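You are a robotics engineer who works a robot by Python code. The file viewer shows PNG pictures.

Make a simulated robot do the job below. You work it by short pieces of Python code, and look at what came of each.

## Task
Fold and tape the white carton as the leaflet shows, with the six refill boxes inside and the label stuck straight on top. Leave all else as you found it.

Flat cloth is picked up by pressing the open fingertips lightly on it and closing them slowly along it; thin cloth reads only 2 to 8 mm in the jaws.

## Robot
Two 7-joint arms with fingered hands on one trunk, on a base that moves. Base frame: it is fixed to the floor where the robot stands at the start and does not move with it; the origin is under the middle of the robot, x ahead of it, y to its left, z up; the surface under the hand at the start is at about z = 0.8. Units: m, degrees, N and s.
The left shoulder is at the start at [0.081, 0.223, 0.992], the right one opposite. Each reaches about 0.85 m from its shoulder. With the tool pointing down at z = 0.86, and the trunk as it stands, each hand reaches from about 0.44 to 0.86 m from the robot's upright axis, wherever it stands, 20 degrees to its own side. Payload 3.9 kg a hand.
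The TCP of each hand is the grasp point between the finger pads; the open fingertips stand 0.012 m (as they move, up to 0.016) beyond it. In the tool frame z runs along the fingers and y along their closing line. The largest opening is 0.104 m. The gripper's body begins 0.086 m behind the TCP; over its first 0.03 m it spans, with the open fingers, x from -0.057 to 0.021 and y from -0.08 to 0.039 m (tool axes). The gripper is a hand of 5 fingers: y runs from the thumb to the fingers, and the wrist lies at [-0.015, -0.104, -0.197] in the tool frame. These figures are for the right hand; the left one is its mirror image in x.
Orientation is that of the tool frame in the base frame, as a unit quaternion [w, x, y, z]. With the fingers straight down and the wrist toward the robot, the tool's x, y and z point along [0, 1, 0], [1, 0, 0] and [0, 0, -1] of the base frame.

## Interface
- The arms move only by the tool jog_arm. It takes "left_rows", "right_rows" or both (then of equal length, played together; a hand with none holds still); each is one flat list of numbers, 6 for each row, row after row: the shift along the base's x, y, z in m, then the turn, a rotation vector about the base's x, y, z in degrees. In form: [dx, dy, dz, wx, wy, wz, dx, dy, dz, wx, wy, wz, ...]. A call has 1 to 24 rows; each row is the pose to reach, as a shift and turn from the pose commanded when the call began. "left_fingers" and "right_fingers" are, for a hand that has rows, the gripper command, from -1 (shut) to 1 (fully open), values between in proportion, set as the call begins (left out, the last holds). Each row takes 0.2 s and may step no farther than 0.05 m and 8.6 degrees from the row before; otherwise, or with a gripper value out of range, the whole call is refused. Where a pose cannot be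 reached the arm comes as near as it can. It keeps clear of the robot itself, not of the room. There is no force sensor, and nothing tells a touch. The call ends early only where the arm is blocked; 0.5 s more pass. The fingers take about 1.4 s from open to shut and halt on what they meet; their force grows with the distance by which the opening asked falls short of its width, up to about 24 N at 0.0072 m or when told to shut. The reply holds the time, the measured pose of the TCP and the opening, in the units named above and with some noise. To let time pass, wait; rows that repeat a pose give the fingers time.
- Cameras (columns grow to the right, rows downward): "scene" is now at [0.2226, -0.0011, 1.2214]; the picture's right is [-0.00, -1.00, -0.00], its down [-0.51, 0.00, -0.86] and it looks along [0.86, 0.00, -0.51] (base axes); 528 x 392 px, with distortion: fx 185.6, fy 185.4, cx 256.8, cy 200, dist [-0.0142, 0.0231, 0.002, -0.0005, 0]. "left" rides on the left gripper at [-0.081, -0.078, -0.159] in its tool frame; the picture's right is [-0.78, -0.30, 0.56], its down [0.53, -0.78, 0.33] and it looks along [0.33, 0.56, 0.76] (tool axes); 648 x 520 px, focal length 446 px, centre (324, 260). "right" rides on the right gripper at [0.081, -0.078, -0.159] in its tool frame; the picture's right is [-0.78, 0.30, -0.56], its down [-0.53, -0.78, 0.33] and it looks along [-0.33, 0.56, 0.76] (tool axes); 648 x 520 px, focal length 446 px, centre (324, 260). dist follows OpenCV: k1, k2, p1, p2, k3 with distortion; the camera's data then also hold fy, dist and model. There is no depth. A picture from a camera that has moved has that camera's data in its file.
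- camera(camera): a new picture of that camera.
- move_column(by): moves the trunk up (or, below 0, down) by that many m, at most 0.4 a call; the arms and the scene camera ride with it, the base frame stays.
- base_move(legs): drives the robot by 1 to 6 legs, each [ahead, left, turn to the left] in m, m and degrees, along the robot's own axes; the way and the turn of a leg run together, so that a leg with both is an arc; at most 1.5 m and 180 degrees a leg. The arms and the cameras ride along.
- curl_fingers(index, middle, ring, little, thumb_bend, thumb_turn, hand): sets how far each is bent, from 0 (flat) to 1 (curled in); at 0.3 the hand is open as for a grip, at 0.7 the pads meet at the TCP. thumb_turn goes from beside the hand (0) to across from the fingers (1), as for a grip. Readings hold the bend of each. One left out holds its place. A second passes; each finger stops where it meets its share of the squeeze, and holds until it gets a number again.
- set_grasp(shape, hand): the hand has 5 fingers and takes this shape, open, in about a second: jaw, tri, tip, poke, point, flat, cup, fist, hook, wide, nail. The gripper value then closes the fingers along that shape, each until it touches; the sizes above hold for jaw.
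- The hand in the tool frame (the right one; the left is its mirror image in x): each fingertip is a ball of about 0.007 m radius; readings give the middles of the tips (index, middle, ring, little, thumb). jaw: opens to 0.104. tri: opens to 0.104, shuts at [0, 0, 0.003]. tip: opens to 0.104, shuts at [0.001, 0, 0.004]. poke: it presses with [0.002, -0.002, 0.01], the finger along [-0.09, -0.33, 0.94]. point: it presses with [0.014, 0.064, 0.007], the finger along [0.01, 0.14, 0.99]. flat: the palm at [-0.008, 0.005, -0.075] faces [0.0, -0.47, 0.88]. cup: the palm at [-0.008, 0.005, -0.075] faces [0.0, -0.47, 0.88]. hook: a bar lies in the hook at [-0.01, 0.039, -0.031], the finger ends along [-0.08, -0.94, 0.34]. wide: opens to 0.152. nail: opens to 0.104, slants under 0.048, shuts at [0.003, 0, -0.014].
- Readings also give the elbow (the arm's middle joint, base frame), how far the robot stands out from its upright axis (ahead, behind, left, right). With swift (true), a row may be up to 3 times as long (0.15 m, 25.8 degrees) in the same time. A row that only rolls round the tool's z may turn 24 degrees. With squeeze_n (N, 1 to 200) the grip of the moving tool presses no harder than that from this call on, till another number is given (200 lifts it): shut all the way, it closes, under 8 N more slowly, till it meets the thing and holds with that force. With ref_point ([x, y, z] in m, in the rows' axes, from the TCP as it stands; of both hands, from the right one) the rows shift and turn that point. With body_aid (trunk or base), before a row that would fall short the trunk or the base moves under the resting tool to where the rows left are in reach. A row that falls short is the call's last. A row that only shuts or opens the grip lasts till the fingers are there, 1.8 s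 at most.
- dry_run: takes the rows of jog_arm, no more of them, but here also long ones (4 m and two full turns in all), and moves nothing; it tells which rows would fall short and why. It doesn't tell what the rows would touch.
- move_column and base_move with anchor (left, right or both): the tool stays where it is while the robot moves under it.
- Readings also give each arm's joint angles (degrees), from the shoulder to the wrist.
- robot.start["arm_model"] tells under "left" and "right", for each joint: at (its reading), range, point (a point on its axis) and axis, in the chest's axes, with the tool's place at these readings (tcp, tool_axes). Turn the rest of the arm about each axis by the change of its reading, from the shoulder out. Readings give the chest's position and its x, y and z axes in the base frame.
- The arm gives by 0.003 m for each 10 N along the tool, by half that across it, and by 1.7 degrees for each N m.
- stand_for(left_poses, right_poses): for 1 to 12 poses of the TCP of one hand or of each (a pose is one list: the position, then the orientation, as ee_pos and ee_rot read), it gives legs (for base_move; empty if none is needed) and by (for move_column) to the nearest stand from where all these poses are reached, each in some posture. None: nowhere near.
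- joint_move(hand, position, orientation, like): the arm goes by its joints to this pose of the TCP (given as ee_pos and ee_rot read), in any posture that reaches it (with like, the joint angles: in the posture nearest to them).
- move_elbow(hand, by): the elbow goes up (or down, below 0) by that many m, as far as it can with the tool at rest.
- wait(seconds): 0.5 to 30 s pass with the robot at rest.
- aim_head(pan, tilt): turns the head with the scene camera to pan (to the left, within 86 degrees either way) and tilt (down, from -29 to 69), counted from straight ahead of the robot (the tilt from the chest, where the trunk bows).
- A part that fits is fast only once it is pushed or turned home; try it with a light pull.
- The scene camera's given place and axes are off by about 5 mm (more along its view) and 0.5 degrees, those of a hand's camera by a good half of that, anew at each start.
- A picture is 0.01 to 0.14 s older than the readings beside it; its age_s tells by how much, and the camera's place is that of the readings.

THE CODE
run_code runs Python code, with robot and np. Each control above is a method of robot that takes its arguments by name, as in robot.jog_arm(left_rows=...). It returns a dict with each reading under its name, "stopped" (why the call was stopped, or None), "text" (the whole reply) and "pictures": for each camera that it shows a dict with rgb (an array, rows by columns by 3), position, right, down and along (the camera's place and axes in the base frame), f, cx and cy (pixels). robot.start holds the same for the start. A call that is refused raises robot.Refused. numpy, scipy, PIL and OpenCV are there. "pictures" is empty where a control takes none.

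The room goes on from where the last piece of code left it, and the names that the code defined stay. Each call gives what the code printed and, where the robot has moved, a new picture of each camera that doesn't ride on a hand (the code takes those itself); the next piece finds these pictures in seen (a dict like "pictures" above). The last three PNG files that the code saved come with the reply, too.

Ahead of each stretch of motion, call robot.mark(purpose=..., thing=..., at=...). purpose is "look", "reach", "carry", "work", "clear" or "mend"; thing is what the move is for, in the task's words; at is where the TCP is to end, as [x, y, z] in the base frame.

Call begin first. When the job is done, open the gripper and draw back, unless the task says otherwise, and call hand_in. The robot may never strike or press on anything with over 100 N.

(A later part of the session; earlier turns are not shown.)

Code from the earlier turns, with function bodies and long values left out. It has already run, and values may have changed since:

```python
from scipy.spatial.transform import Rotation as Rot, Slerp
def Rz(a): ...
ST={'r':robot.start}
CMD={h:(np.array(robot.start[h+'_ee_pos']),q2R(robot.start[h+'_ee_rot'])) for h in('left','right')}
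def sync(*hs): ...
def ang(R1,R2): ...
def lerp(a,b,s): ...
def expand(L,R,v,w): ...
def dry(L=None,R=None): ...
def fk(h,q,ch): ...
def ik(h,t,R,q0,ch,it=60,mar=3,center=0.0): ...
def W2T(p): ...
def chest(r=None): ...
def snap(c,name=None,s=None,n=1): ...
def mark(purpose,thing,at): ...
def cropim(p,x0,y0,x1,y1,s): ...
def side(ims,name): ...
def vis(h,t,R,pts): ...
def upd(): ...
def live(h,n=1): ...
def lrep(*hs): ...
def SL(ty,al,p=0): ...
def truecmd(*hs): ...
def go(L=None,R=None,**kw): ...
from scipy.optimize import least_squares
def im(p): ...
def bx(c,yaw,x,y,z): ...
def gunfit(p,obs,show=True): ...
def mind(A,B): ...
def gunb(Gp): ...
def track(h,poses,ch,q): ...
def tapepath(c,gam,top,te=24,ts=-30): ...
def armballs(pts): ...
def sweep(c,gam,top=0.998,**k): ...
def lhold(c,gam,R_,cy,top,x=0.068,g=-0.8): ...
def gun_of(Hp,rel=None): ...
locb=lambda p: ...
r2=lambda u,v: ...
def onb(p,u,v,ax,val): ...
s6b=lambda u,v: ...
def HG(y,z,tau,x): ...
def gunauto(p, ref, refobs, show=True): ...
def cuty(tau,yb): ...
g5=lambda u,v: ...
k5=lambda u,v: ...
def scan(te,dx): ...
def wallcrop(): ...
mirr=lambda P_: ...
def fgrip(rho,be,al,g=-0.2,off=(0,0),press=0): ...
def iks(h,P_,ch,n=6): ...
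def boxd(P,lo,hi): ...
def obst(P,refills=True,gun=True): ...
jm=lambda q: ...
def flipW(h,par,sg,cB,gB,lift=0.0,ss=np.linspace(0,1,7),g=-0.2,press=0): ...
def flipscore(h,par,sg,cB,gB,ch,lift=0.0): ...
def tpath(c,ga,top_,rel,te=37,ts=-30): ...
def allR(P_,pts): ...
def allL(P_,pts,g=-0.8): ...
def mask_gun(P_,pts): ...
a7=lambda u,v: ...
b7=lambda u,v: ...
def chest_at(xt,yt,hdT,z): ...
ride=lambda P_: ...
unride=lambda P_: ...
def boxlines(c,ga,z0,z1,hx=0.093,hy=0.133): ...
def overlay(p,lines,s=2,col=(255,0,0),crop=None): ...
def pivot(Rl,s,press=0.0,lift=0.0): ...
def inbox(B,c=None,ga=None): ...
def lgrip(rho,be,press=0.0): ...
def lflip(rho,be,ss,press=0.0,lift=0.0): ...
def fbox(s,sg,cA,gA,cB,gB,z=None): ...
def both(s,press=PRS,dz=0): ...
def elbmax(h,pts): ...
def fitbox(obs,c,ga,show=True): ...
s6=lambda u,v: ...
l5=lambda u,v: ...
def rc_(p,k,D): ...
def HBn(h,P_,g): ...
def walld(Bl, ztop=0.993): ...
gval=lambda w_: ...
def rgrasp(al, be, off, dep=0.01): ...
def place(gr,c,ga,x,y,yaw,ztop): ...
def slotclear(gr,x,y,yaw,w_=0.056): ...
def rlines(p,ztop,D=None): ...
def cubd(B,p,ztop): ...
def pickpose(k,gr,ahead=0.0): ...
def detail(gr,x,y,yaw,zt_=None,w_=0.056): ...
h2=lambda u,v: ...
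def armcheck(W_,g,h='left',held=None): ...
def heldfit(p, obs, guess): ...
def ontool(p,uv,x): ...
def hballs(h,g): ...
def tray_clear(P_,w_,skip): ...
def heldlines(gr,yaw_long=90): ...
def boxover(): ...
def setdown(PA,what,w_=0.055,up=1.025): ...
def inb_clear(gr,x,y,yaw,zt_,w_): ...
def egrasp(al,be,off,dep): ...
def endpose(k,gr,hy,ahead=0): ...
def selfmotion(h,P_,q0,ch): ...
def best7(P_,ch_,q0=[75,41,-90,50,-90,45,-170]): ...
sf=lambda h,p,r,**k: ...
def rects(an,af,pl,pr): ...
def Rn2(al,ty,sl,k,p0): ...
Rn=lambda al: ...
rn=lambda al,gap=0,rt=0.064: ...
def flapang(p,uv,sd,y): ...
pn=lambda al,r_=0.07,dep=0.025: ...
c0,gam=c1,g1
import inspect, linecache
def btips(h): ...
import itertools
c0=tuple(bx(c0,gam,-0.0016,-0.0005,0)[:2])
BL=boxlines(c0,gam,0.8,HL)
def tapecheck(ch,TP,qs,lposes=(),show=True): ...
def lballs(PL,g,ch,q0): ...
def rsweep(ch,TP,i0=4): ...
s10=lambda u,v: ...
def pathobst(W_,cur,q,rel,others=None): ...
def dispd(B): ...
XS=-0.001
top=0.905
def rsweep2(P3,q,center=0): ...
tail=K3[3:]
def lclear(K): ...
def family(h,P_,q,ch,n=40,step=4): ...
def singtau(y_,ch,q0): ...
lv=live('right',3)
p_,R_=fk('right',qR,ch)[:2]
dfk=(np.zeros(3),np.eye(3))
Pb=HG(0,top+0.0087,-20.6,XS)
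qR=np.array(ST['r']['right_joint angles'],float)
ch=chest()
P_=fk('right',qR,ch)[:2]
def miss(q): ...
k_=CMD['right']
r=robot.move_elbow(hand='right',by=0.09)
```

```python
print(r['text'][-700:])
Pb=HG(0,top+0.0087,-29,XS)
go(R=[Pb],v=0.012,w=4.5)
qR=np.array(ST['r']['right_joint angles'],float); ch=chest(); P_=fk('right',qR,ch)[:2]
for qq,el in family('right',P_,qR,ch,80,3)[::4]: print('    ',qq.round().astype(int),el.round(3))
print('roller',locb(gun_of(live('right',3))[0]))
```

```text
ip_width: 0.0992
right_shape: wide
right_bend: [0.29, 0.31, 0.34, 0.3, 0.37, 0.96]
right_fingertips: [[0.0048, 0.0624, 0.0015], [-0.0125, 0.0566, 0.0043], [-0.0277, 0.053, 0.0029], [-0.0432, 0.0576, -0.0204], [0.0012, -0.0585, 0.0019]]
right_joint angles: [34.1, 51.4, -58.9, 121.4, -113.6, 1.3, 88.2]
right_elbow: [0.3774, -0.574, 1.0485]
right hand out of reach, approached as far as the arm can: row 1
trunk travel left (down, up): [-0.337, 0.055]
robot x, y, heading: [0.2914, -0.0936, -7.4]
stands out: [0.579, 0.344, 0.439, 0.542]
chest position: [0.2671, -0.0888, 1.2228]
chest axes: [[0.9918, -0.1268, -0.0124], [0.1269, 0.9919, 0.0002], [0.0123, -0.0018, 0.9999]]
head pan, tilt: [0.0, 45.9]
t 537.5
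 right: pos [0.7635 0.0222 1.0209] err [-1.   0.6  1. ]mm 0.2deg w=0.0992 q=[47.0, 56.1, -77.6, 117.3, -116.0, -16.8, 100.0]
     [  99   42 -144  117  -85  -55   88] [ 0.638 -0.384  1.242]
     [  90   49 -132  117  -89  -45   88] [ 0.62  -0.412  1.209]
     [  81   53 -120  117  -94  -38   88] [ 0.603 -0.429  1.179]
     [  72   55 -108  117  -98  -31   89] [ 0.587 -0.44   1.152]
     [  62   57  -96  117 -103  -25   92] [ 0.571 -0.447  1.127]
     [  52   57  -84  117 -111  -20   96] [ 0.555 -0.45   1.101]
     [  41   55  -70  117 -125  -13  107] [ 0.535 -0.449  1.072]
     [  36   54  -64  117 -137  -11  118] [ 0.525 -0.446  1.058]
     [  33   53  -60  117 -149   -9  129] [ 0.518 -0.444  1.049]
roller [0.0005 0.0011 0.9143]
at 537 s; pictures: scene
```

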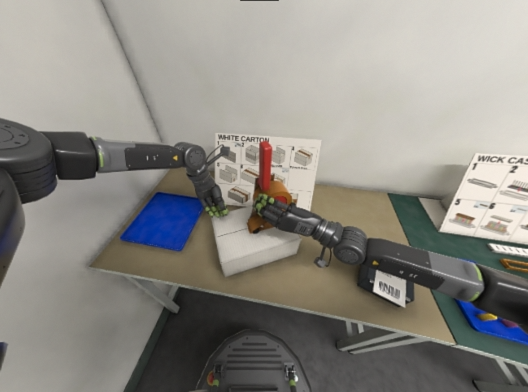

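```python
k_=CMD['right']
r=robot.move_elbow(hand='right',by=0.08); ST['r']=r; print(W2T(r['right_elbow']),r['right_joint angles'],r['stopped'])
sync('right'); truecmd('right'); print((CMD['right'][0]-k_[0]).round(4),ang(CMD['right'][1],k_[1]))
print('roller',locb(gun_of(live('right',3))[0]))
head=[(0.006,top+0.0082,-8),(0.02,top+0.0082,12),(0.055,top+0.0082,27),(0.11,top+0.0082,34)]
print(lclear(head))
Px=[HG(*k,XS) for k in head+tail]
P_=expand(None,Px[:2],0.02,5.5)['right']; print(len(P_))
r=dry(R=P_+Px[2:])
qR=np.array(ST['r']['right_joint angles'],float); H_,A_,info=rsweep2(Px,qR,3)
for i_ in info[:5]: print(i_)
```

```text
[ 0.5963 -0.436   1.1682] [77.6, 54.4, -114.6, 117.7, -95.0, -34.5, 87.9] None
right cmd shift [ 1.1 -1.8 -0.9] 5
[ 0.0003 -0.0001  0.0007] 0.1736880723986279
roller [0.0006 0.0014 0.9144]
[(88, 70), (23, 44), (21, 25), (59, 25)]
8
every row is in reach
right fingertips at the last pose, as now bent (base frame): [[0.66, 0.136, 0.944], [0.664, 0.144, 0.959], [0.662, 0.151, 0.974], [0.639, 0.161, 0.986], [0.686, 0.05, 1.022]]
([77, 50, -105, 126, -42, -21, 24], np.float64(0.0), [0.61, -0.42, 1.17], [0.63, -0.13, 1.08])
([87, 36, -110, 129, -4, -39, -16], np.float64(0.0), [0.66, -0.34, 1.2], [0.59, -0.06, 1.11])
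([80, 20, -101, 126, 13, -60, -40], np.float64(0.0), [0.68, -0.26, 1.16], [0.55, 0.02, 1.12])
([72, 5, -95, 119, 15, -72, -51], np.float64(0.0), [0.66, -0.17, 1.12], [0.51, 0.09, 1.12])
([70, 1, -94, 116, 14, -75, -54], np.float64(0.0), [0.66, -0.15, 1.1], [0.5, 0.11, 1.12])
at 539 s; pictures: scene
```

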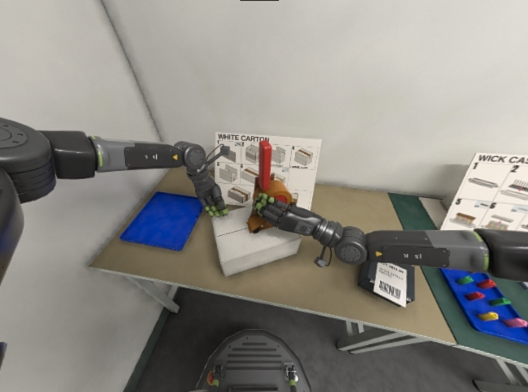

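```python
mark('work','tape on the top seam',Px[3][0])
go(R=Px[:2],v=0.02,w=5.5)
if ST['r']['right_joint angles'][5]<0:
    go(R=Px[2:4],v=0.009,w=3)
S=snap('scene'); Lp=snap('left'); Rp=snap('right',n=2)
side([overlay(Lp,BL,1),im(Rp)],'H.png')
side([cropim(Rp,40,70,170,265,5),cropim(Rp,280,270,400,390,5)],'O.png')
side([overlay(S,BL,6,crop=(150,130,350,300))],'S.png')
print('roller',locb(gun_of(live('right',3))[0])); lrep()
```

```text
t 540.8
 right: pos [0.7135 0.1145 1.0339] err [-0.6  3.   0.5]mm 1.2deg w=0.0992 q=[105.4, 25.6, -130.3, 130.0, -17.3, -44.4, 11.9]
t 545.2
 right: pos [0.6479 0.2276 1.0152] err [-1.3  0.4 -1.1]mm 0.7deg w=0.0985 q=[98.9, -2.8, -115.3, 119.2, 19.2, -64.7, -20.7]
roller [-0.0007  0.1083  0.9154]
 live left [0.7764 0.1902 0.9258] err [1.6 1.8 3.9] 0.65 bend [0.66, 0.66, 0.66, 0.66, 0.66, 1.0] 
   tips [[0.7866, 0.1875, 0.9157], [0.7748, 0.2005, 0.9135], [0.7668, 0.1846, 0.9328]]
 live right [0.6499 0.2266 1.0154] err [ 0.7 -0.5 -0.9] 0.93 bend [0.29, 0.31, 0.34, 0.3, 0.38, 0.97] 
   tips [[0.6288, 0.2583, 0.9657], [0.6296, 0.2695, 0.9797], [0.6738, 0.1945, 1.0571]]
at 545 s; pictures: scene, H.png, O.png, S.png
```

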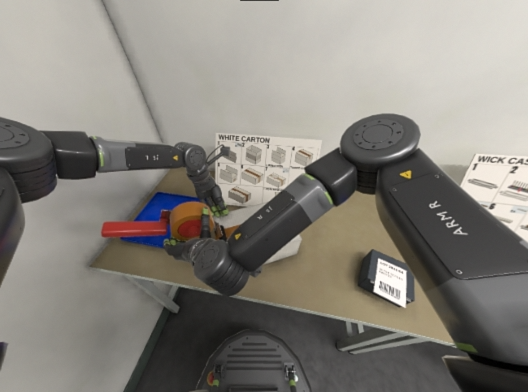

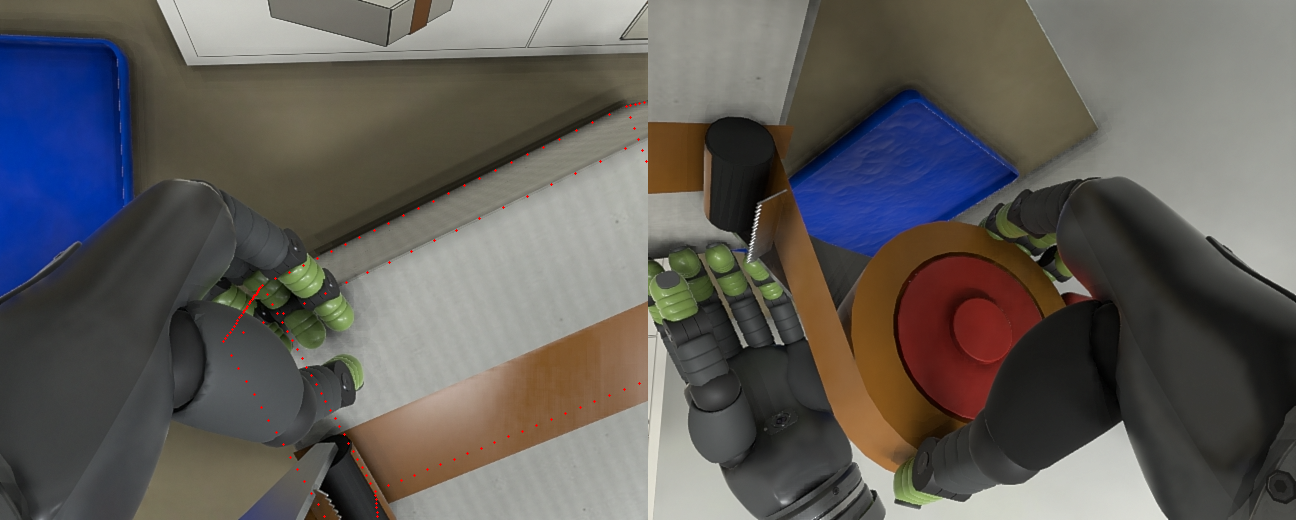

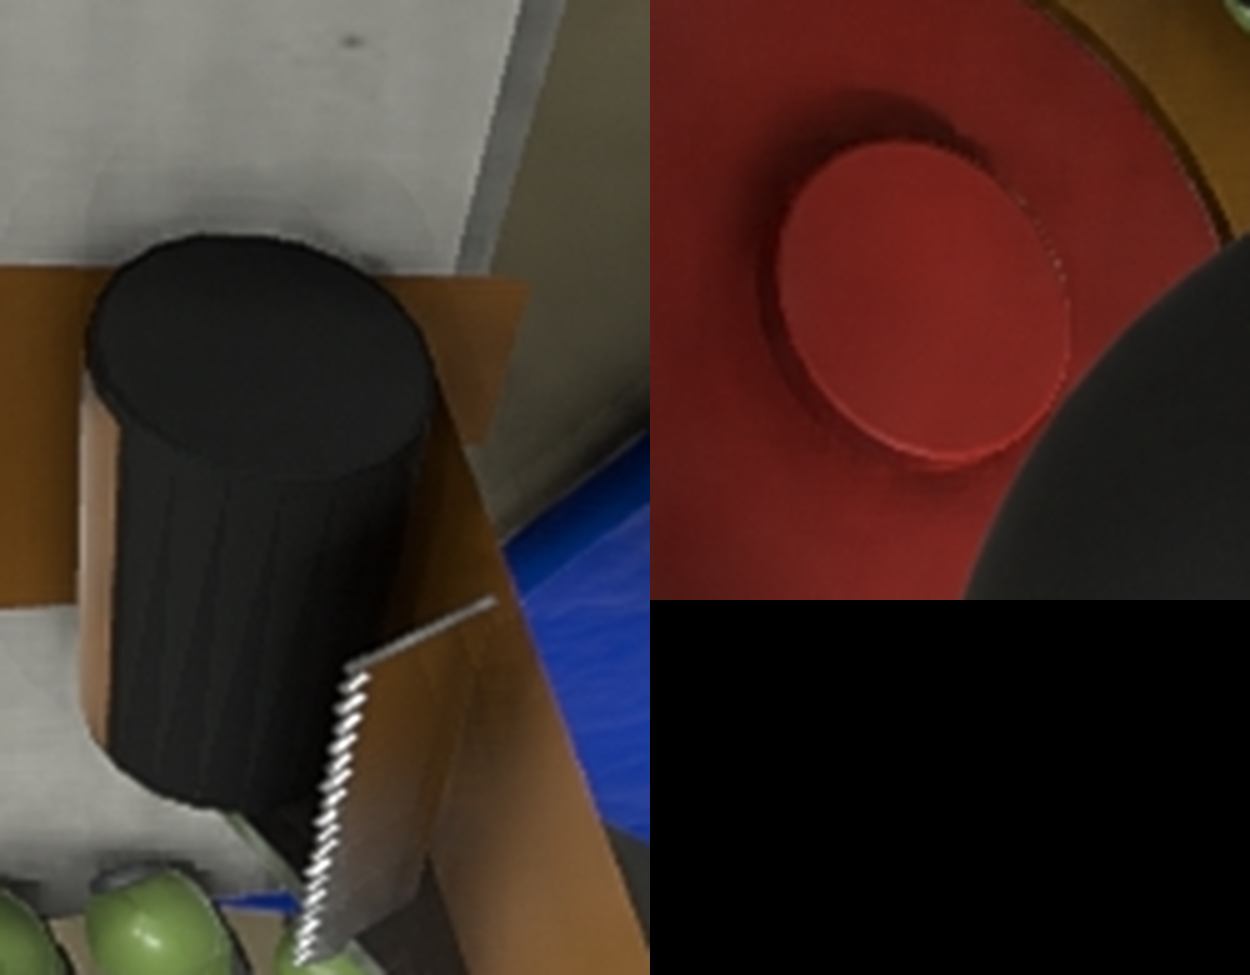

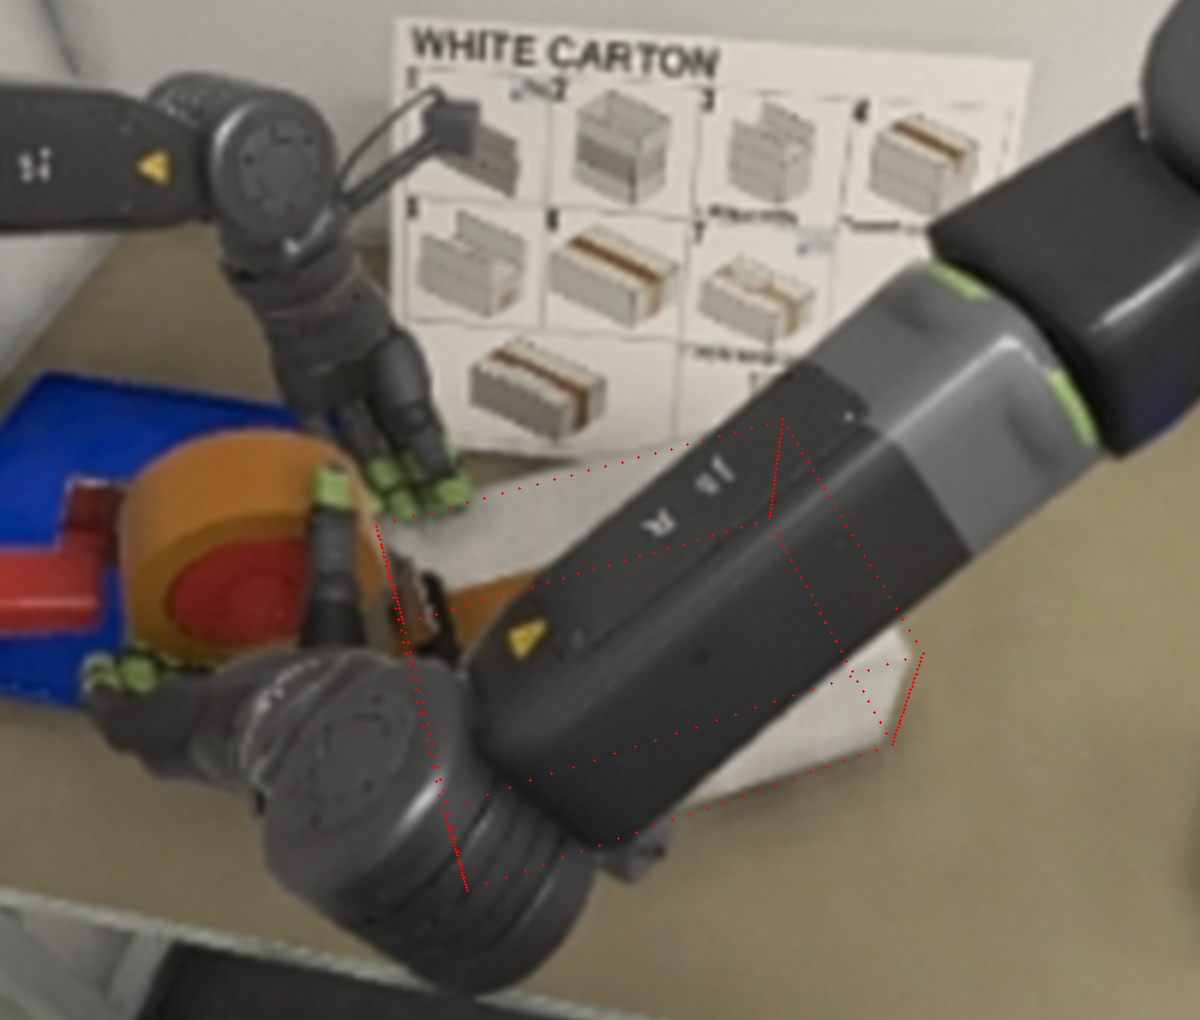

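```python
Gn,RELn=gunfit(Rp,dict(roller=g5(261,357),btip=g5(346,668),bbot=g5(300,963),broot=g5(496,601),knob=k5(925,298)))
print('roller',locb(Gn[0]),'axis',(Rz(-gam)@Gn[1][:,2]).round(3),'n',(Rz(-gam)@Gn[1][:,0]).round(3))
print('wall top',[onb(Rp,*g5(*uv),2,0.901) for uv in((565,5),(492,272))],'flap end',onb(Rp,*g5(520,5),2,0.9045),onb(Rp,*g5(457,272),2,0.9045),'tape edges',onb(Rp,*g5(0,265),2,0.9045),onb(Rp,*g5(0,608),2,0.9045),'tape end',onb(Rp,*g5(530,283),2,0.9045))
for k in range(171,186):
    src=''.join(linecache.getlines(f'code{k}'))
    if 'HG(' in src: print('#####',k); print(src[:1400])
```

```text
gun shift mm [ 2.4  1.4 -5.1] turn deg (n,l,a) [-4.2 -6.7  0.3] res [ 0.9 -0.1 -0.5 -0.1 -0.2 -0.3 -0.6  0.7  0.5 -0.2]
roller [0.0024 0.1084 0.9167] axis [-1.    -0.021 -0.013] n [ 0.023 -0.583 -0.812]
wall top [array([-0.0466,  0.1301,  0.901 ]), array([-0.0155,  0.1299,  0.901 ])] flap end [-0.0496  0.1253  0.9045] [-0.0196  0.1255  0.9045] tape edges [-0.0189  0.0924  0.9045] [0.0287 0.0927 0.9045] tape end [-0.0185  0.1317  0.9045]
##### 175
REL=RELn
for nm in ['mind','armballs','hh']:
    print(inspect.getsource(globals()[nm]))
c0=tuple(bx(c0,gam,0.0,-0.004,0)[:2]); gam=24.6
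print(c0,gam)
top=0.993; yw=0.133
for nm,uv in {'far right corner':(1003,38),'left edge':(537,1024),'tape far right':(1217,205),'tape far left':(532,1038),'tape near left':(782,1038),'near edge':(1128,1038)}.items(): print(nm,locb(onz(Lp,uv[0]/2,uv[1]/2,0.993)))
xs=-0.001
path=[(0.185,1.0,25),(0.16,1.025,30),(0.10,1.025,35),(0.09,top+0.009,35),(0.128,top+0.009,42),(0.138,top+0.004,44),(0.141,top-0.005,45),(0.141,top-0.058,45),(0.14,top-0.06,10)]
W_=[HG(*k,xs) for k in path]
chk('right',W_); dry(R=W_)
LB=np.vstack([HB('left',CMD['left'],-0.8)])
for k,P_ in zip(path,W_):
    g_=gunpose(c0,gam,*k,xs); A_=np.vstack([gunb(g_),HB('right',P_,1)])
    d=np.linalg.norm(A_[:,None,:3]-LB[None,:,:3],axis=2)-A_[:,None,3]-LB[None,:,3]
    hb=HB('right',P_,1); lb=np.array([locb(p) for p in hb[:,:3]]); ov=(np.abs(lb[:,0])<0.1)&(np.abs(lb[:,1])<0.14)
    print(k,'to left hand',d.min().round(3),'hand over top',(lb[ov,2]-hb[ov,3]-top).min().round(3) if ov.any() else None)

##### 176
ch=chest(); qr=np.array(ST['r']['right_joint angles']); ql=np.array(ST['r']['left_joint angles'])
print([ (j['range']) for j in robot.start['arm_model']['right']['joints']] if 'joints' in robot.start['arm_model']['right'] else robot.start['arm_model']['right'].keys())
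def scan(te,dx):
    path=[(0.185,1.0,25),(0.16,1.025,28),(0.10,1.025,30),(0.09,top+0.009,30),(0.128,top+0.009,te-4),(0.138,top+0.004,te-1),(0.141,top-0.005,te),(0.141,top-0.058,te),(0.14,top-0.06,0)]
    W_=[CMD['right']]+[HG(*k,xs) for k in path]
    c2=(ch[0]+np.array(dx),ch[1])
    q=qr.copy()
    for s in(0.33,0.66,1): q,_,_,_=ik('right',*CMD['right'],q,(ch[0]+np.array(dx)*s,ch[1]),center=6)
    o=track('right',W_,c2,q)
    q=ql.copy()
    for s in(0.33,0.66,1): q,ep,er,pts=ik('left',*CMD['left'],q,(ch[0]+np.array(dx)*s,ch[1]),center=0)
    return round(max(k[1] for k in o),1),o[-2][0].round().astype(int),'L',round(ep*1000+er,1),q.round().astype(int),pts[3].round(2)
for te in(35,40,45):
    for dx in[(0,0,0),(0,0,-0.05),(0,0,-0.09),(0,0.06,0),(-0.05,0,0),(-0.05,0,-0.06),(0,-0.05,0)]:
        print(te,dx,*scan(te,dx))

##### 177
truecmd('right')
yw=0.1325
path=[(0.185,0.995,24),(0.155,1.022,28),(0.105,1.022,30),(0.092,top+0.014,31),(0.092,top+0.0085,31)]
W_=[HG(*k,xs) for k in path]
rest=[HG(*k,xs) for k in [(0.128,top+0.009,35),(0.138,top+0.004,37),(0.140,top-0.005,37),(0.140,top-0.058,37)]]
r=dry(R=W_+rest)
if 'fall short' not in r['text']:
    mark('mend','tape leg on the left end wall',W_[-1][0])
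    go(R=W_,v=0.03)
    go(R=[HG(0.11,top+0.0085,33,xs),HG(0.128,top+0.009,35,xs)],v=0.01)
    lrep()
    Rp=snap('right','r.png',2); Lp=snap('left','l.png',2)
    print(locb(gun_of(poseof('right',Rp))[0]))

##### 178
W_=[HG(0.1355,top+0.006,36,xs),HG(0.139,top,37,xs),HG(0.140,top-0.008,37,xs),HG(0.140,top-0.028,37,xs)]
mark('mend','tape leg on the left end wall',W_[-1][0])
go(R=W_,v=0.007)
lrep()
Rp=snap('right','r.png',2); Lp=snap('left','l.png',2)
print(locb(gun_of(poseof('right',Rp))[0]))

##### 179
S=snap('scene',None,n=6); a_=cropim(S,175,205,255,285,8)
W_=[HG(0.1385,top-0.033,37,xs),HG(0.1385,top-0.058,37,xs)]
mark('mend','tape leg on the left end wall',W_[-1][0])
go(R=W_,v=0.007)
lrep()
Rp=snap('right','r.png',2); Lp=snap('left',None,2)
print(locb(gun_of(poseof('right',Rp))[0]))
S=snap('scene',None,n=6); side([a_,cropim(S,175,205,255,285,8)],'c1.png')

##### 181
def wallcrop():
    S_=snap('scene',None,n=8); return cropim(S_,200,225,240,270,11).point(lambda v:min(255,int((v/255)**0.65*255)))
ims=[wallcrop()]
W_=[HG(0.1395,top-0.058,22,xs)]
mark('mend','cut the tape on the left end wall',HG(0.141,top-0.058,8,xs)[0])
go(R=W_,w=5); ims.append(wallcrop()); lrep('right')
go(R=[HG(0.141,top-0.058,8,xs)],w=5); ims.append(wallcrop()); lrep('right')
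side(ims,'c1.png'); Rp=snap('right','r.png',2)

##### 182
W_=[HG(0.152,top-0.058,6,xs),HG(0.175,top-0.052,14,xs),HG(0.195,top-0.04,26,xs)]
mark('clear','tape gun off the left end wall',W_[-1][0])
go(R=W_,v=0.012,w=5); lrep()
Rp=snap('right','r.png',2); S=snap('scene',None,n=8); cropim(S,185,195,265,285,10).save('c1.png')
at 545 s; pictures: none, as the robot has not moved
```

```python
dy=-0.0025; XS=0.0
K4=[(0.127+dy,top+0.0085,35),(0.1355+dy,top+0.006,36),(0.139+dy,top,37),(0.140+dy,top-0.008,37),(0.1385+dy,top-0.02,37),(0.1385+dy,top-0.057,37)]
P4=[HG(*k,XS) for k in K4]
Hh=HBn('right',P4[-1],0.8); print(obst(np.vstack([Hh,gunb(gun_of(P4[-1]))]),False,False),lclear(K4))
lb=np.c_[(Hh[:,:3]-[*c0,0])@Rz(gam),Hh[:,3]]; print('hand-box',boxd(lb,(-0.092,-0.1355,0.8),(0.092,0.130,top)))
r=dry(R=P4)
if 'every row' in r['text']:
    mark('work','tape on the top seam',P4[-1][0])
    go(R=P4,v=0.0065,w=3)
    S=snap('scene',n=4); Lp=snap('left'); Rp=snap('right',n=2)
    side([overlay(Lp,BL,1),im(Rp)],'H.png')
    side([cropim(Rp,0,70,170,300,5)],'O.png')
    print('roller',locb(gun_of(live('right',3))[0])); lrep()
```

```text
{'table': np.float64(0.03803113185588104), 'label': np.float64(0.3323294260205406), 'wall': np.float64(0.16947257220667533), 'leaf': np.float64(0.20888564251416616)} [(78, 41), (79, 46), (82, 48), (88, 49), (95, 51), (111, 56)]
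hand-box 0.0756973287481251
every row is in reach
right fingertips at the last pose, as now bent (base frame): [[0.671, 0.09, 0.897], [0.675, 0.101, 0.91], [0.672, 0.111, 0.924], [0.648, 0.121, 0.933], [0.695, 0.02, 0.992]]
t 549.1
 right: pos [0.6325 0.2572 0.945 ] err [-2.3  2.4 -2.5]mm 1.2deg w=0.0984 q=[65.8, -0.8, -103.0, 109.5, 6.1, -70.0, -48.3]
roller [0.0001 0.1411 0.8473]
 live left [0.7767 0.1898 0.9258] err [1.8 1.4 3.9] 0.73 bend [0.66, 0.66, 0.66, 0.66, 0.66, 1.0] 
   tips [[0.7869, 0.1872, 0.9157], [0.7751, 0.2001, 0.9135], [0.767, 0.1843, 0.9328]]
 live right [0.6333 0.2571 0.9459] err [-1.6  2.2 -1.6] 1.01 bend [0.28, 0.3, 0.33, 0.3, 0.39, 0.97] 
   tips [[0.6123, 0.2885, 0.8951], [0.612, 0.2994, 0.9084], [0.6571, 0.2269, 0.9874]]
at 549 s; pictures: scene, H.png, O.png
```

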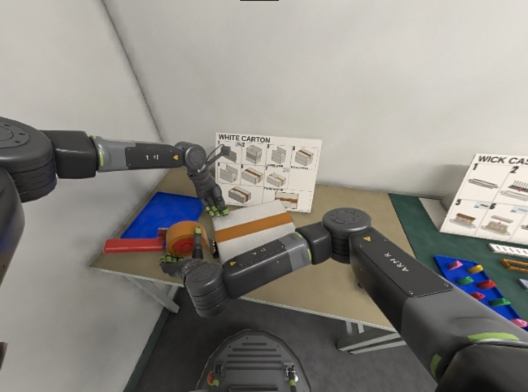

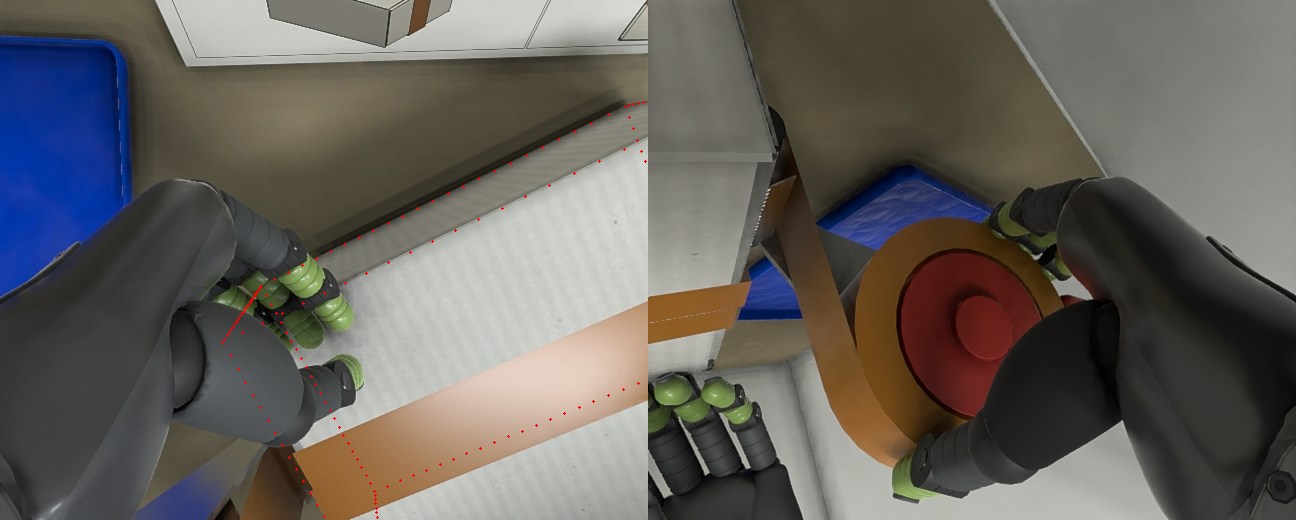

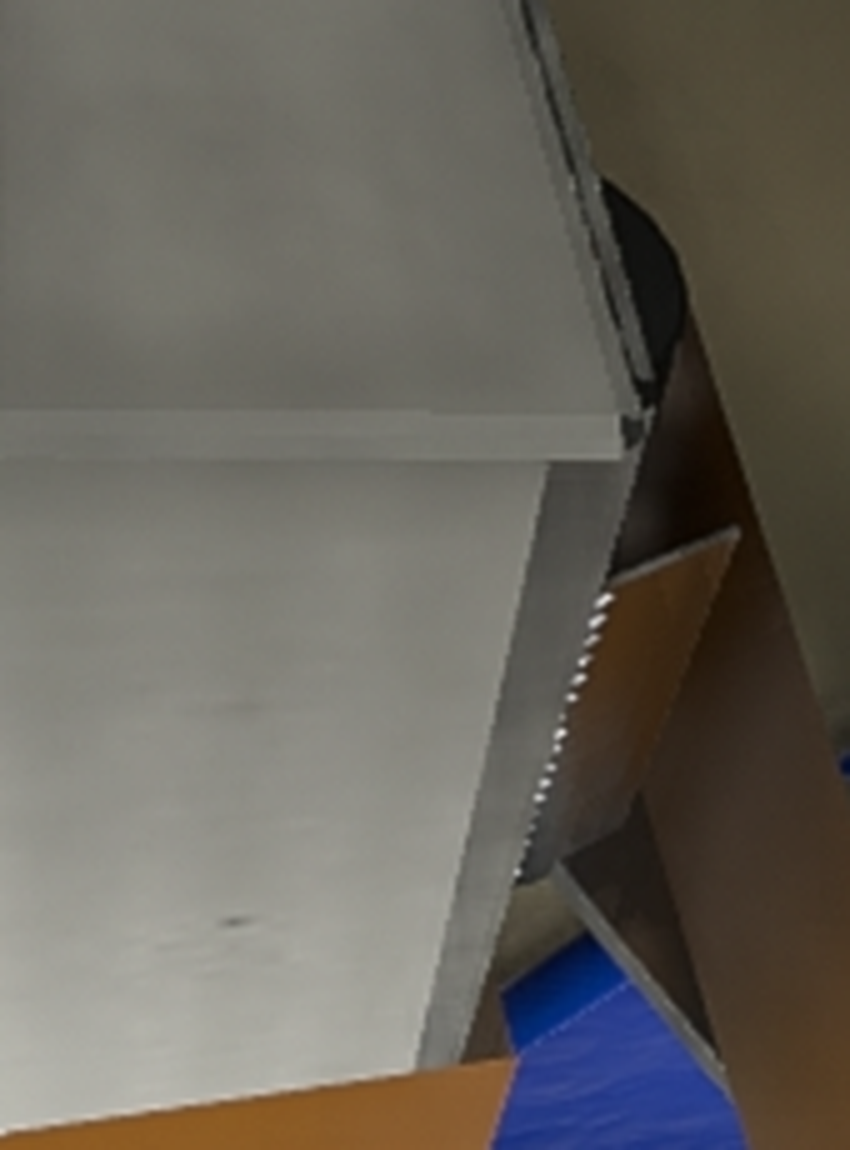

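```python
K5=[(0.1395+dy,top-0.057,22),(0.141+dy,top-0.057,8)]
K6=[(0.152+dy,top-0.057,6),(0.175+dy,top-0.051,14),(0.195+dy,top-0.04,26)]
print(lclear(K5+K6))
r=dry(R=[HG(*k,XS) for k in K5+K6])
if 'every row' in r['text']:
    mark('work','cut the tape on the left end wall',HG(*K5[-1],XS)[0])
    go(R=[HG(*k,XS) for k in K5],w=5); lrep('right')
    Ra=snap('right')
    mark('clear','tape gun',HG(*K6[-1],XS)[0])
    go(R=[HG(*k,XS) for k in K6],v=0.012,w=5)
    S=snap('scene',n=4); Lp=snap('left'); Rp=snap('right',n=2)
    side([im(Ra),im(Rp)],'H.png'); side([overlay(Lp,BL,2)],'l.png')
    side([cropim(S,170,180,320,300,7)],'S.png')
```

```text
[(107, 54), (50, 38), (45, 39), (51, 48), (90, 73)]
every row is in reach
right fingertips at the last pose, as now bent (base frame): [[0.661, 0.136, 0.933], [0.665, 0.144, 0.948], [0.663, 0.15, 0.963], [0.64, 0.158, 0.976], [0.688, 0.049, 1.01]]
t 550.7
 right: pos [0.6586 0.2085 0.9688] err [-2.4  0.4 -0.7]mm 0.8deg w=0.098 q=[56.0, 18.9, -93.9, 118.5, -9.0, -46.7, -32.6]
 live right [0.6595 0.2102 0.9678] err [-1.5  2.1 -1.7] 0.73 bend [0.28, 0.3, 0.33, 0.3, 0.39, 0.97] 
   tips [[0.6278, 0.2589, 0.9408], [0.6325, 0.2632, 0.9576], [0.6908, 0.1667, 0.986]]
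t 552.9
 right: pos [0.6158 0.2864 0.9759] err [-1.1 -0.3 -0.3]mm 0.7deg w=0.0985 q=[62.7, -3.4, -97.9, 108.5, 3.6, -68.0, -45.8]
at 553 s; pictures: scene, H.png, l.png, S.png
```

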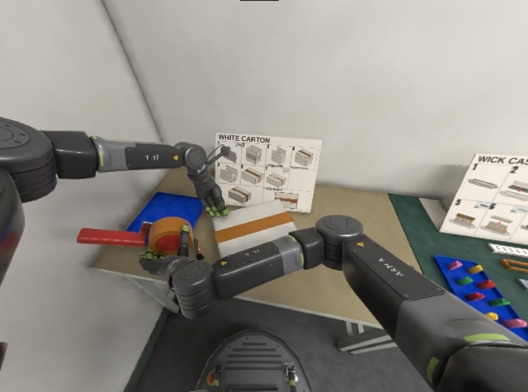

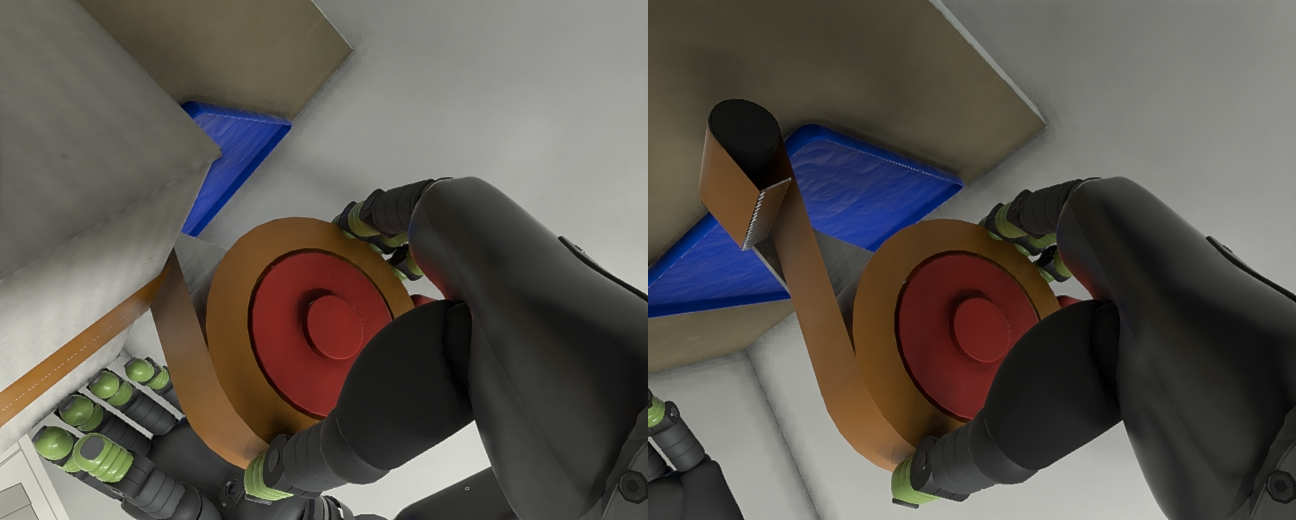

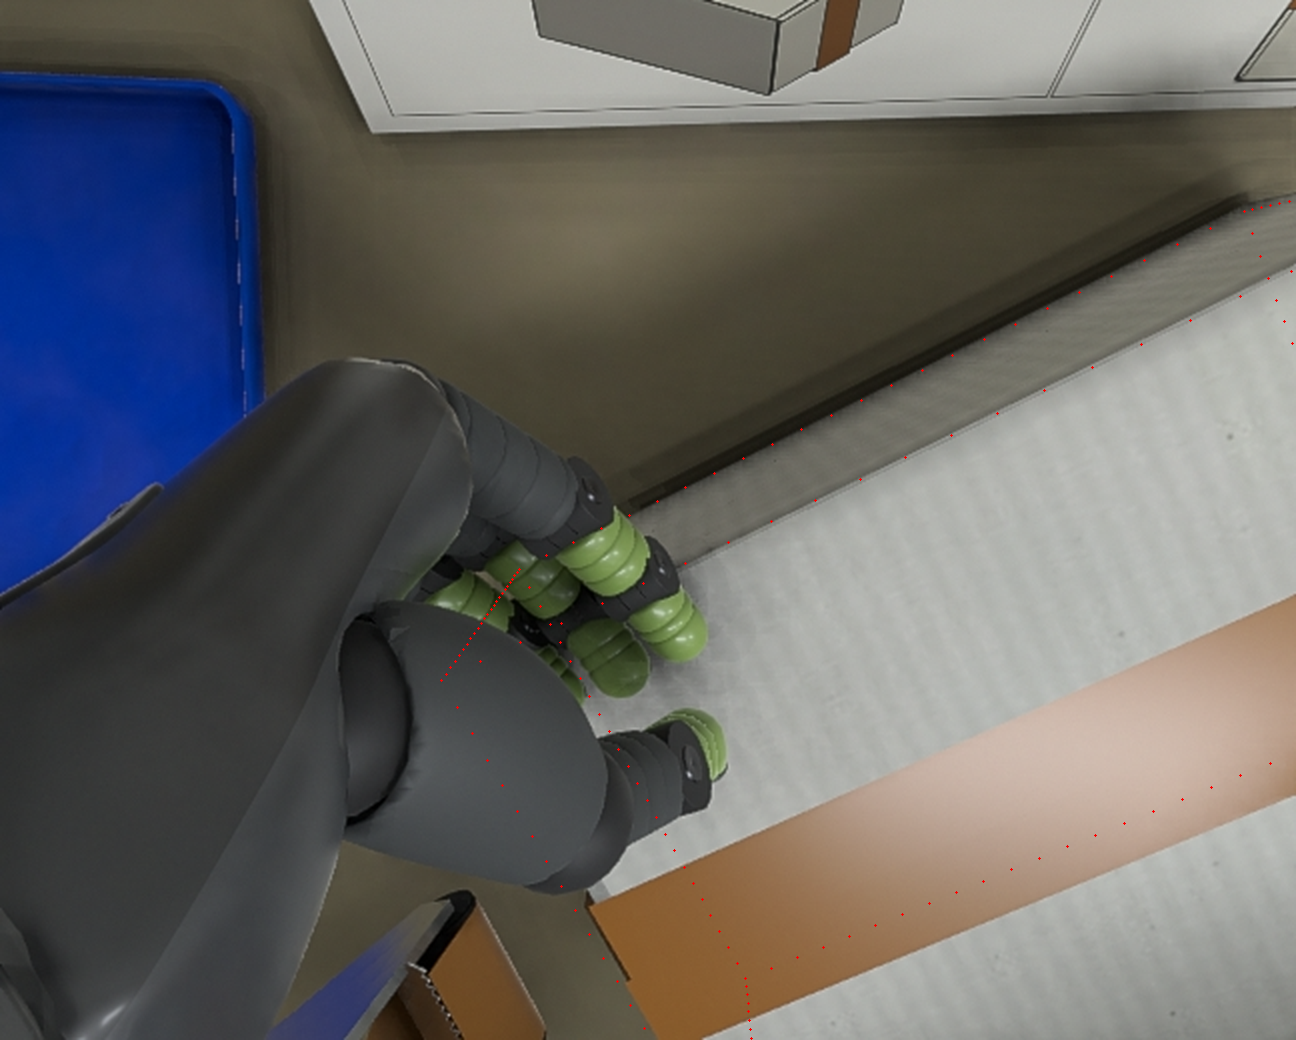

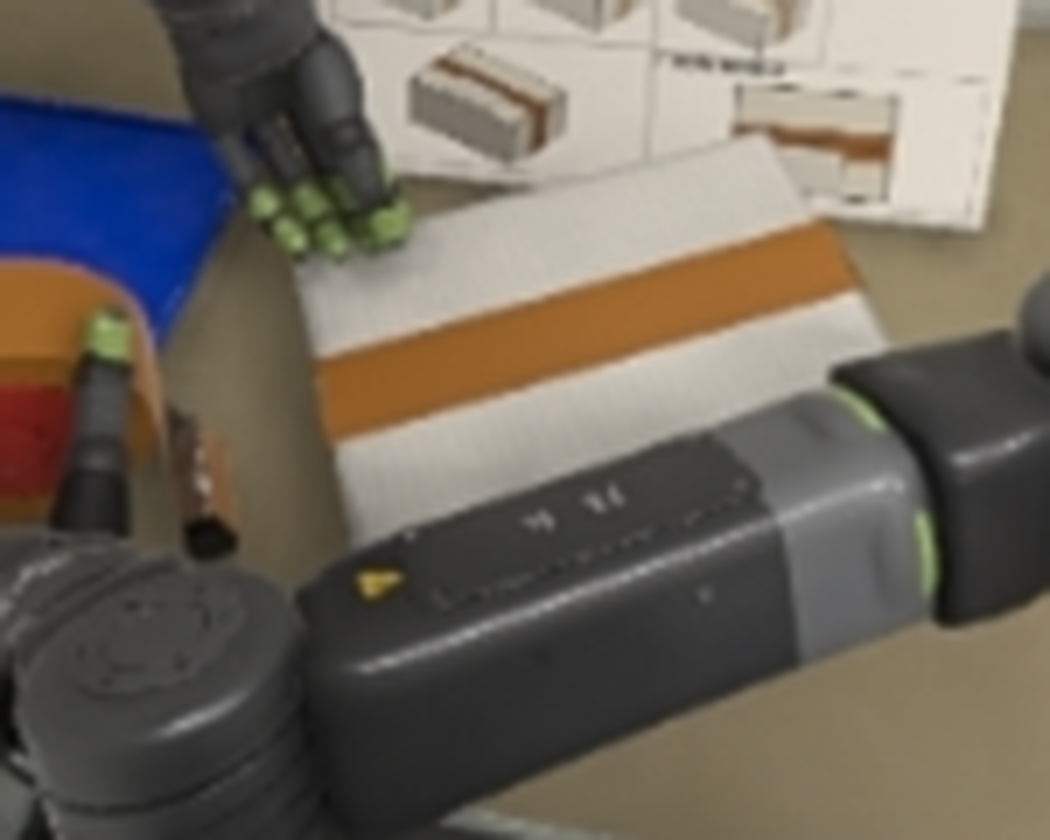

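```python
CAMS={'left':(np.array([-0.081,-0.078,-0.159]),np.array([-0.78,-0.30,0.56]),np.array([0.53,-0.78,0.33]),np.array([0.33,0.56,0.76])),'right':(np.array([0.081,-0.078,-0.159]),np.array([-0.78,0.30,-0.56]),np.array([-0.53,-0.78,0.33]),np.array([-0.33,0.56,0.76]))}
def campix(h,P_,pts):
    o,r_,d_,a_=CAMS[h]; v=(np.array(pts)-P_[0])@P_[1]-o; z=v@a_
    return np.c_[324+446*(v@r_)/z,260+446*(v@d_)/z,z]
def freepix(h,uvz):
    u,v,z=uvz.T; u=648-u if h=='right' else u
    occl=((u<240)&(v>175)&(u>(330-v)*1.1-20))|((u<370)&(v>300))|((u<370)&(v>190)&(u>200))
    return (z>0.05)&(u>10)&(u<638)&(v>10)&(v<510)&~occl
ch=chest(); qL=np.array(ST['r']['left_joint angles'],float)
tg=[bx(c0,gam,x,0.131,z) for x in(-0.03,0.03) for z in(0.825,0.905)]
out=[]
for dty,al,p,x,y,z in itertools.product((-45,-30,-15,0),(30,45,60,75),(0,-20,-40),(-0.05,0.0,0.05,0.1),(0.17,0.21),(0.96,1.0)):
    P_=(bx(c0,gam,x,y,z),SL(gam+dty,al,p)); px=campix('left',P_,tg)
    if freepix('left',px).all():
        cp=locb(P_[0]+P_[1]@CAMS['left'][0]); v=cp-np.array([0,0.131,0.865]); inc=v[1]/np.linalg.norm(v)
        if inc>0.3:
            q,e,pts=track('left',[P_],ch,qL)[0]
            if e<1 and jm(q)>8: out.append((round(ang(P_[1],CMD['left'][1])),dty,al,p,x,y,z,round(inc,2),q.round().astype(int).tolist(),pts[3].round(2).tolist(),round(elbmax('left',pts),2)))
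for o in sorted(out)[:25]: print(o)
```

```text
(22, 0, 30, -40, 0.05, 0.21, 0.96, np.float64(0.3), [79, 63, -89, 98, -74, 60, -133], [0.39, 0.53, 1.19], np.float64(0.53))
(31, 0, 30, -20, 0.0, 0.21, 0.96, np.float64(0.32), [78, 74, -92, 127, -112, 48, -98], [0.33, 0.55, 1.2], np.float64(0.55))
(31, 0, 30, -20, 0.05, 0.21, 0.96, np.float64(0.32), [84, 70, -96, 116, -104, 46, -106], [0.35, 0.54, 1.2], np.float64(0.54))
(35, -15, 30, -20, 0.0, 0.21, 0.96, np.float64(0.33), [78, 73, -90, 120, -95, 47, -125], [0.34, 0.55, 1.19], np.float64(0.55))
(35, -15, 30, -20, 0.05, 0.21, 0.96, np.float64(0.33), [77, 68, -88, 109, -89, 49, -134], [0.36, 0.54, 1.19], np.float64(0.54))
(35, -15, 30, -20, 0.1, 0.21, 0.96, np.float64(0.32), [77, 63, -85, 97, -83, 52, -142], [0.39, 0.53, 1.18], np.float64(0.53))
(36, 0, 45, -40, 0.1, 0.21, 0.96, np.float64(0.42), [63, 59, -70, 83, -62, 60, -154], [0.4, 0.52, 1.14], np.float64(0.53))
(41, 0, 45, -20, 0.05, 0.21, 0.96, np.float64(0.46), [67, 76, -85, 114, -92, 30, -121], [0.32, 0.55, 1.18], np.float64(0.55))
(43, -15, 45, -20, 0.05, 0.21, 0.96, np.float64(0.47), [60, 71, -73, 104, -70, 42, -153], [0.34, 0.54, 1.16], np.float64(0.54))
(43, -15, 45, -20, 0.1, 0.17, 0.96, np.float64(0.35), [62, 60, -71, 92, -73, 47, -152], [0.39, 0.52, 1.14], np.float64(0.53))
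(43, -15, 45, -20, 0.1, 0.21, 0.96, np.float64(0.45), [59, 64, -67, 92, -68, 49, -158], [0.37, 0.53, 1.14], np.float64(0.54))
(43, -15, 45, -20, 0.1, 0.21, 1.0, np.float64(0.41), [64, 66, -69, 94, -67, 52, -154], [0.37, 0.54, 1.16], np.float64(0.54))
(44, -30, 30, -20, 0.05, 0.21, 0.96, np.float64(0.34), [71, 64, -78, 101, -79, 58, -156], [0.38, 0.53, 1.17], np.float64(0.53))
(44, -30, 30, -20, 0.1, 0.21, 0.96, np.float64(0.33), [70, 58, -74, 88, -77, 63, -163], [0.41, 0.52, 1.16], np.float64(0.52))
(47, -15, 30, 0, 0.0, 0.21, 0.96, np.float64(0.36), [67, 79, -87, 134, -139, 41, -92], [0.3, 0.55, 1.19], np.float64(0.55))
(47, -15, 30, 0, 0.05, 0.21, 0.96, np.float64(0.37), [71, 75, -88, 124, -129, 37, -101], [0.32, 0.55, 1.19], np.float64(0.55))
(47, -15, 30, 0, 0.05, 0.21, 1.0, np.float64(0.33), [78, 76, -88, 126, -121, 42, -104], [0.32, 0.55, 1.2], np.float64(0.55))
(47, 0, 30, 0, 0.05, 0.21, 0.96, np.float64(0.31), [69, 73, -87, 130, -147, 52, -74], [0.33, 0.55, 1.18], np.float64(0.55))
(52, -30, 30, 0, 0.0, 0.21, 0.96, np.float64(0.41), [69, 79, -87, 127, -112, 32, -126], [0.3, 0.55, 1.19], np.float64(0.55))
(52, -30, 30, 0, 0.0, 0.21, 1.0, np.float64(0.37), [75, 80, -85, 129, -105, 37, -128], [0.3, 0.55, 1.2], np.float64(0.55))
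(52, -30, 30, 0, 0.05, 0.17, 0.96, np.float64(0.3), [73, 68, -88, 116, -108, 34, -128], [0.36, 0.54, 1.18], np.float64(0.54))
(52, -30, 30, 0, 0.05, 0.21, 0.96, np.float64(0.42), [71, 74, -86, 116, -100, 33, -138], [0.33, 0.55, 1.19], np.float64(0.55))
(52, -30, 30, 0, 0.05, 0.21, 1.0, np.float64(0.37), [75, 75, -84, 118, -96, 38, -138], [0.32, 0.55, 1.2], np.float64(0.55))
(52, -30, 30, 0, 0.1, 0.21, 1.0, np.float64(0.37), [74, 70, -81, 107, -88, 40, -148], [0.35, 0.54, 1.19], np.float64(0.54))
(52, -15, 45, 0, 0.05, 0.21, 0.96, np.float64(0.5), [61, 79, -84, 119, -118, 18, -108], [0.3, 0.55, 1.18], np.float64(0.55))
at 553 s; pictures: none, as the robot has not moved
```

```python
out=[]
for dty,al,p,x,y,z in itertools.product((-10,0,10,20),(35,45,55),(-30,-40,-50),(0.07,0.1,0.13),(0.14,0.17,0.2),(0.95,0.98)):
    P_=(bx(c0,gam,x,y,z),SL(gam+dty,al,p)); v_,c_=vis('left',*P_,tg)
    if v_.min()>5:
        cp=locb(c_['position']); v=cp-np.array([0,0.131,0.865]); inc=v[1]/np.linalg.norm(v)
        if inc>0.28:
            q,e,pts=track('left',[P_],ch,qL)[0]; B=HBn('left',P_,-0.8); lb=np.c_[(B[:,:3]-[*c0,0])@Rz(gam),B[:,3]]
            if e<1 and jm(q)>8: out.append((round(elbmax('left',pts),3),round(ang(P_[1],CMD['left'][1])),dty,al,p,x,y,z,round(inc,2),round(v_.min()),q.round().astype(int).tolist(),round(boxd(lb,(-0.092,-0.1355,0.8),(0.092,0.13,top))*1000)))
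for o in sorted(out)[:12]: print(o)
KB=[(0.195,top+0.035,30),(0.13,top+0.045,28),(0.04,top+0.045,20),(-0.03,top+0.045,0),(-0.10,top+0.04,-20),(-0.17,top+0.02,-30)]
print(lclear(KB))
PB=[HG(*k,-0.005) for k in KB]
qR=np.array(ST['r']['right_joint angles'],float); H_,A_,info=rsweep2(PB,qR,3)
for i_ in info: print(i_)
```

```text
(np.float64(0.476), 37, 0, 45, -50, 0.13, 0.17, 0.95, np.float64(0.28), 23, [66, 42, -68, 58, -62, 76, -161], 57)
(np.float64(0.487), 37, 0, 45, -50, 0.13, 0.2, 0.95, np.float64(0.36), 57, [65, 46, -67, 59, -61, 78, -163], 76)
(np.float64(0.493), 37, 0, 45, -50, 0.13, 0.2, 0.98, np.float64(0.34), 45, [68, 47, -68, 61, -60, 79, -161], 93)
(np.float64(0.494), 37, 0, 45, -50, 0.1, 0.17, 0.95, np.float64(0.3), 24, [64, 48, -69, 69, -61, 71, -157], 43)
(np.float64(0.499), 28, 0, 35, -50, 0.1, 0.2, 0.95, np.float64(0.29), 88, [72, 50, -80, 72, -63, 73, -152], 64)
(np.float64(0.499), 39, -10, 45, -40, 0.1, 0.17, 0.95, np.float64(0.3), 36, [63, 49, -68, 73, -64, 68, -161], 43)
(np.float64(0.5), 42, -10, 45, -50, 0.07, 0.2, 0.95, np.float64(0.35), 41, [61, 49, -65, 71, -62, 80, -164], 61)
(np.float64(0.501), 25, 10, 35, -50, 0.13, 0.2, 0.95, np.float64(0.31), 42, [73, 51, -81, 70, -63, 68, -146], 77)
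(np.float64(0.504), 25, 10, 35, -50, 0.13, 0.2, 0.98, np.float64(0.29), 45, [77, 52, -81, 71, -63, 70, -143], 94)
(np.float64(0.504), 37, 0, 45, -50, 0.1, 0.2, 0.95, np.float64(0.38), 59, [63, 51, -68, 70, -60, 73, -159], 65)
(np.float64(0.505), 31, -10, 35, -40, 0.1, 0.2, 0.95, np.float64(0.29), 101, [70, 52, -76, 77, -69, 70, -155], 64)
(np.float64(0.505), 42, -10, 45, -50, 0.07, 0.2, 0.98, np.float64(0.33), 27, [64, 51, -66, 73, -61, 81, -161], 81)
[(54, 78), (40, 45), (0, 26), (12, 54), (121, 106), (236, 175)]
([66, -8, -88, 112, 13, -79, -55], np.float64(0.0), [0.63, -0.1, 1.09], [0.47, 0.15, 1.15])
([67, 5, -85, 122, 17, -75, -56], np.float64(0.0), [0.66, -0.17, 1.09], [0.51, 0.08, 1.16])
([63, 28, -78, 132, 21, -59, -59], np.float64(0.0), [0.64, -0.3, 1.09], [0.57, -0.02, 1.16])
([55, 54, -69, 130, 34, -23, -60], np.float64(0.0), [0.57, -0.44, 1.11], [0.63, -0.14, 1.13])
([67, 69, -90, 116, 38, 19, -48], np.float64(0.0), [0.53, -0.49, 1.17], [0.7, -0.25, 1.08])
([57, 70, -83, 98, 28, 41, -30], np.float64(0.0), [0.52, -0.49, 1.15], [0.74, -0.33, 1.03])
at 553 s; pictures: none, as the robot has not moved
```

```python
PK=(bx(c0,gam,0.11,0.19,0.96),SL(gam,45,-50))
KB=[(0.19,top+0.032,30,-0.01),(0.11,top+0.04,31,-0.035),(0.02,top+0.04,24,-0.045),(-0.05,top+0.04,3,-0.04),(-0.11,top+0.04,-17,-0.03),(-0.185,top+0.03,-30,-0.02)]
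PB=[HG(*k) for k in KB]
Lup=(CMD['left'][0]+[0,0,0.022],CMD['left'][1])
WL=[CMD['left'],Lup,Lup,lerp(Lup,PK,0.35),lerp(Lup,PK,0.7),PK]
def both(WL,WR,v,w,gl=-0.8,gr=0.8,gun=True):
    P_=expand(WL,WR,v,w); ql=np.array(ST['r']['left_joint angles'],float); qr=np.array(ST['r']['right_joint angles'],float); ch=chest(); o=[]
    for a_,b_ in zip(P_['left'],P_['right']):
        ql,e1,e2,pl=ik('left',*a_,ql,ch,center=1); qr,e3,e4,pr=ik('right',*b_,qr,ch,center=1)
        A=np.vstack([armballs(pl),HBn('left',a_,gl)]); B=np.vstack([armballs(pr),HBn('right',b_,gr)]+([gunb(gun_of(b_))] if gun else []))
        lb=np.c_[(B[:,:3]-[*c0,0])@Rz(gam),B[:,3]]; ob=obst(np.vstack([A,B]),False,False)
        o.append((round(mind(A,B)*1000),round(boxd(lb,(-0.092,-0.1355,0.8),(0.092,0.13,top))*1000),round(ob.get('leaf',9)*1000),round(dispd(B)*1000)))
    print(len(o),'arms,box,leaf,disp',np.array(o).min(0),[k[0] for k in o],ql.round(),qr.round()); return P_
P_=both(WL,PB,0.035,7)
r=dry(L=P_['left'][:24],R=P_['right'][:24])
```

```text
18 arms,box,leaf,disp [38 26 80 48] [78, 55, 57, 49, 48, 38, 38, 48, 67, 98, 132, 159, 189, 232, 261, 294, 326, 326] [  69.   50.  -76.   67.  -55.   72. -161.] [ 60.  73. -86.  99.  28.  43. -29.]
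every row is in reach
left fingertips at the last pose, as now bent (base frame): [[0.815, 0.054, 0.956], [0.812, 0.065, 0.944], [0.813, 0.078, 0.934], [0.82, 0.096, 0.927], [0.796, 0.068, 0.966]]
right fingertips at the last pose, as now bent (base frame): [[0.741, -0.334, 1.053], [0.749, -0.341, 1.068], [0.749, -0.349, 1.082], [0.73, -0.356, 1.1], [0.774, -0.445, 1.022]]
at 553 s; pictures: scene
```

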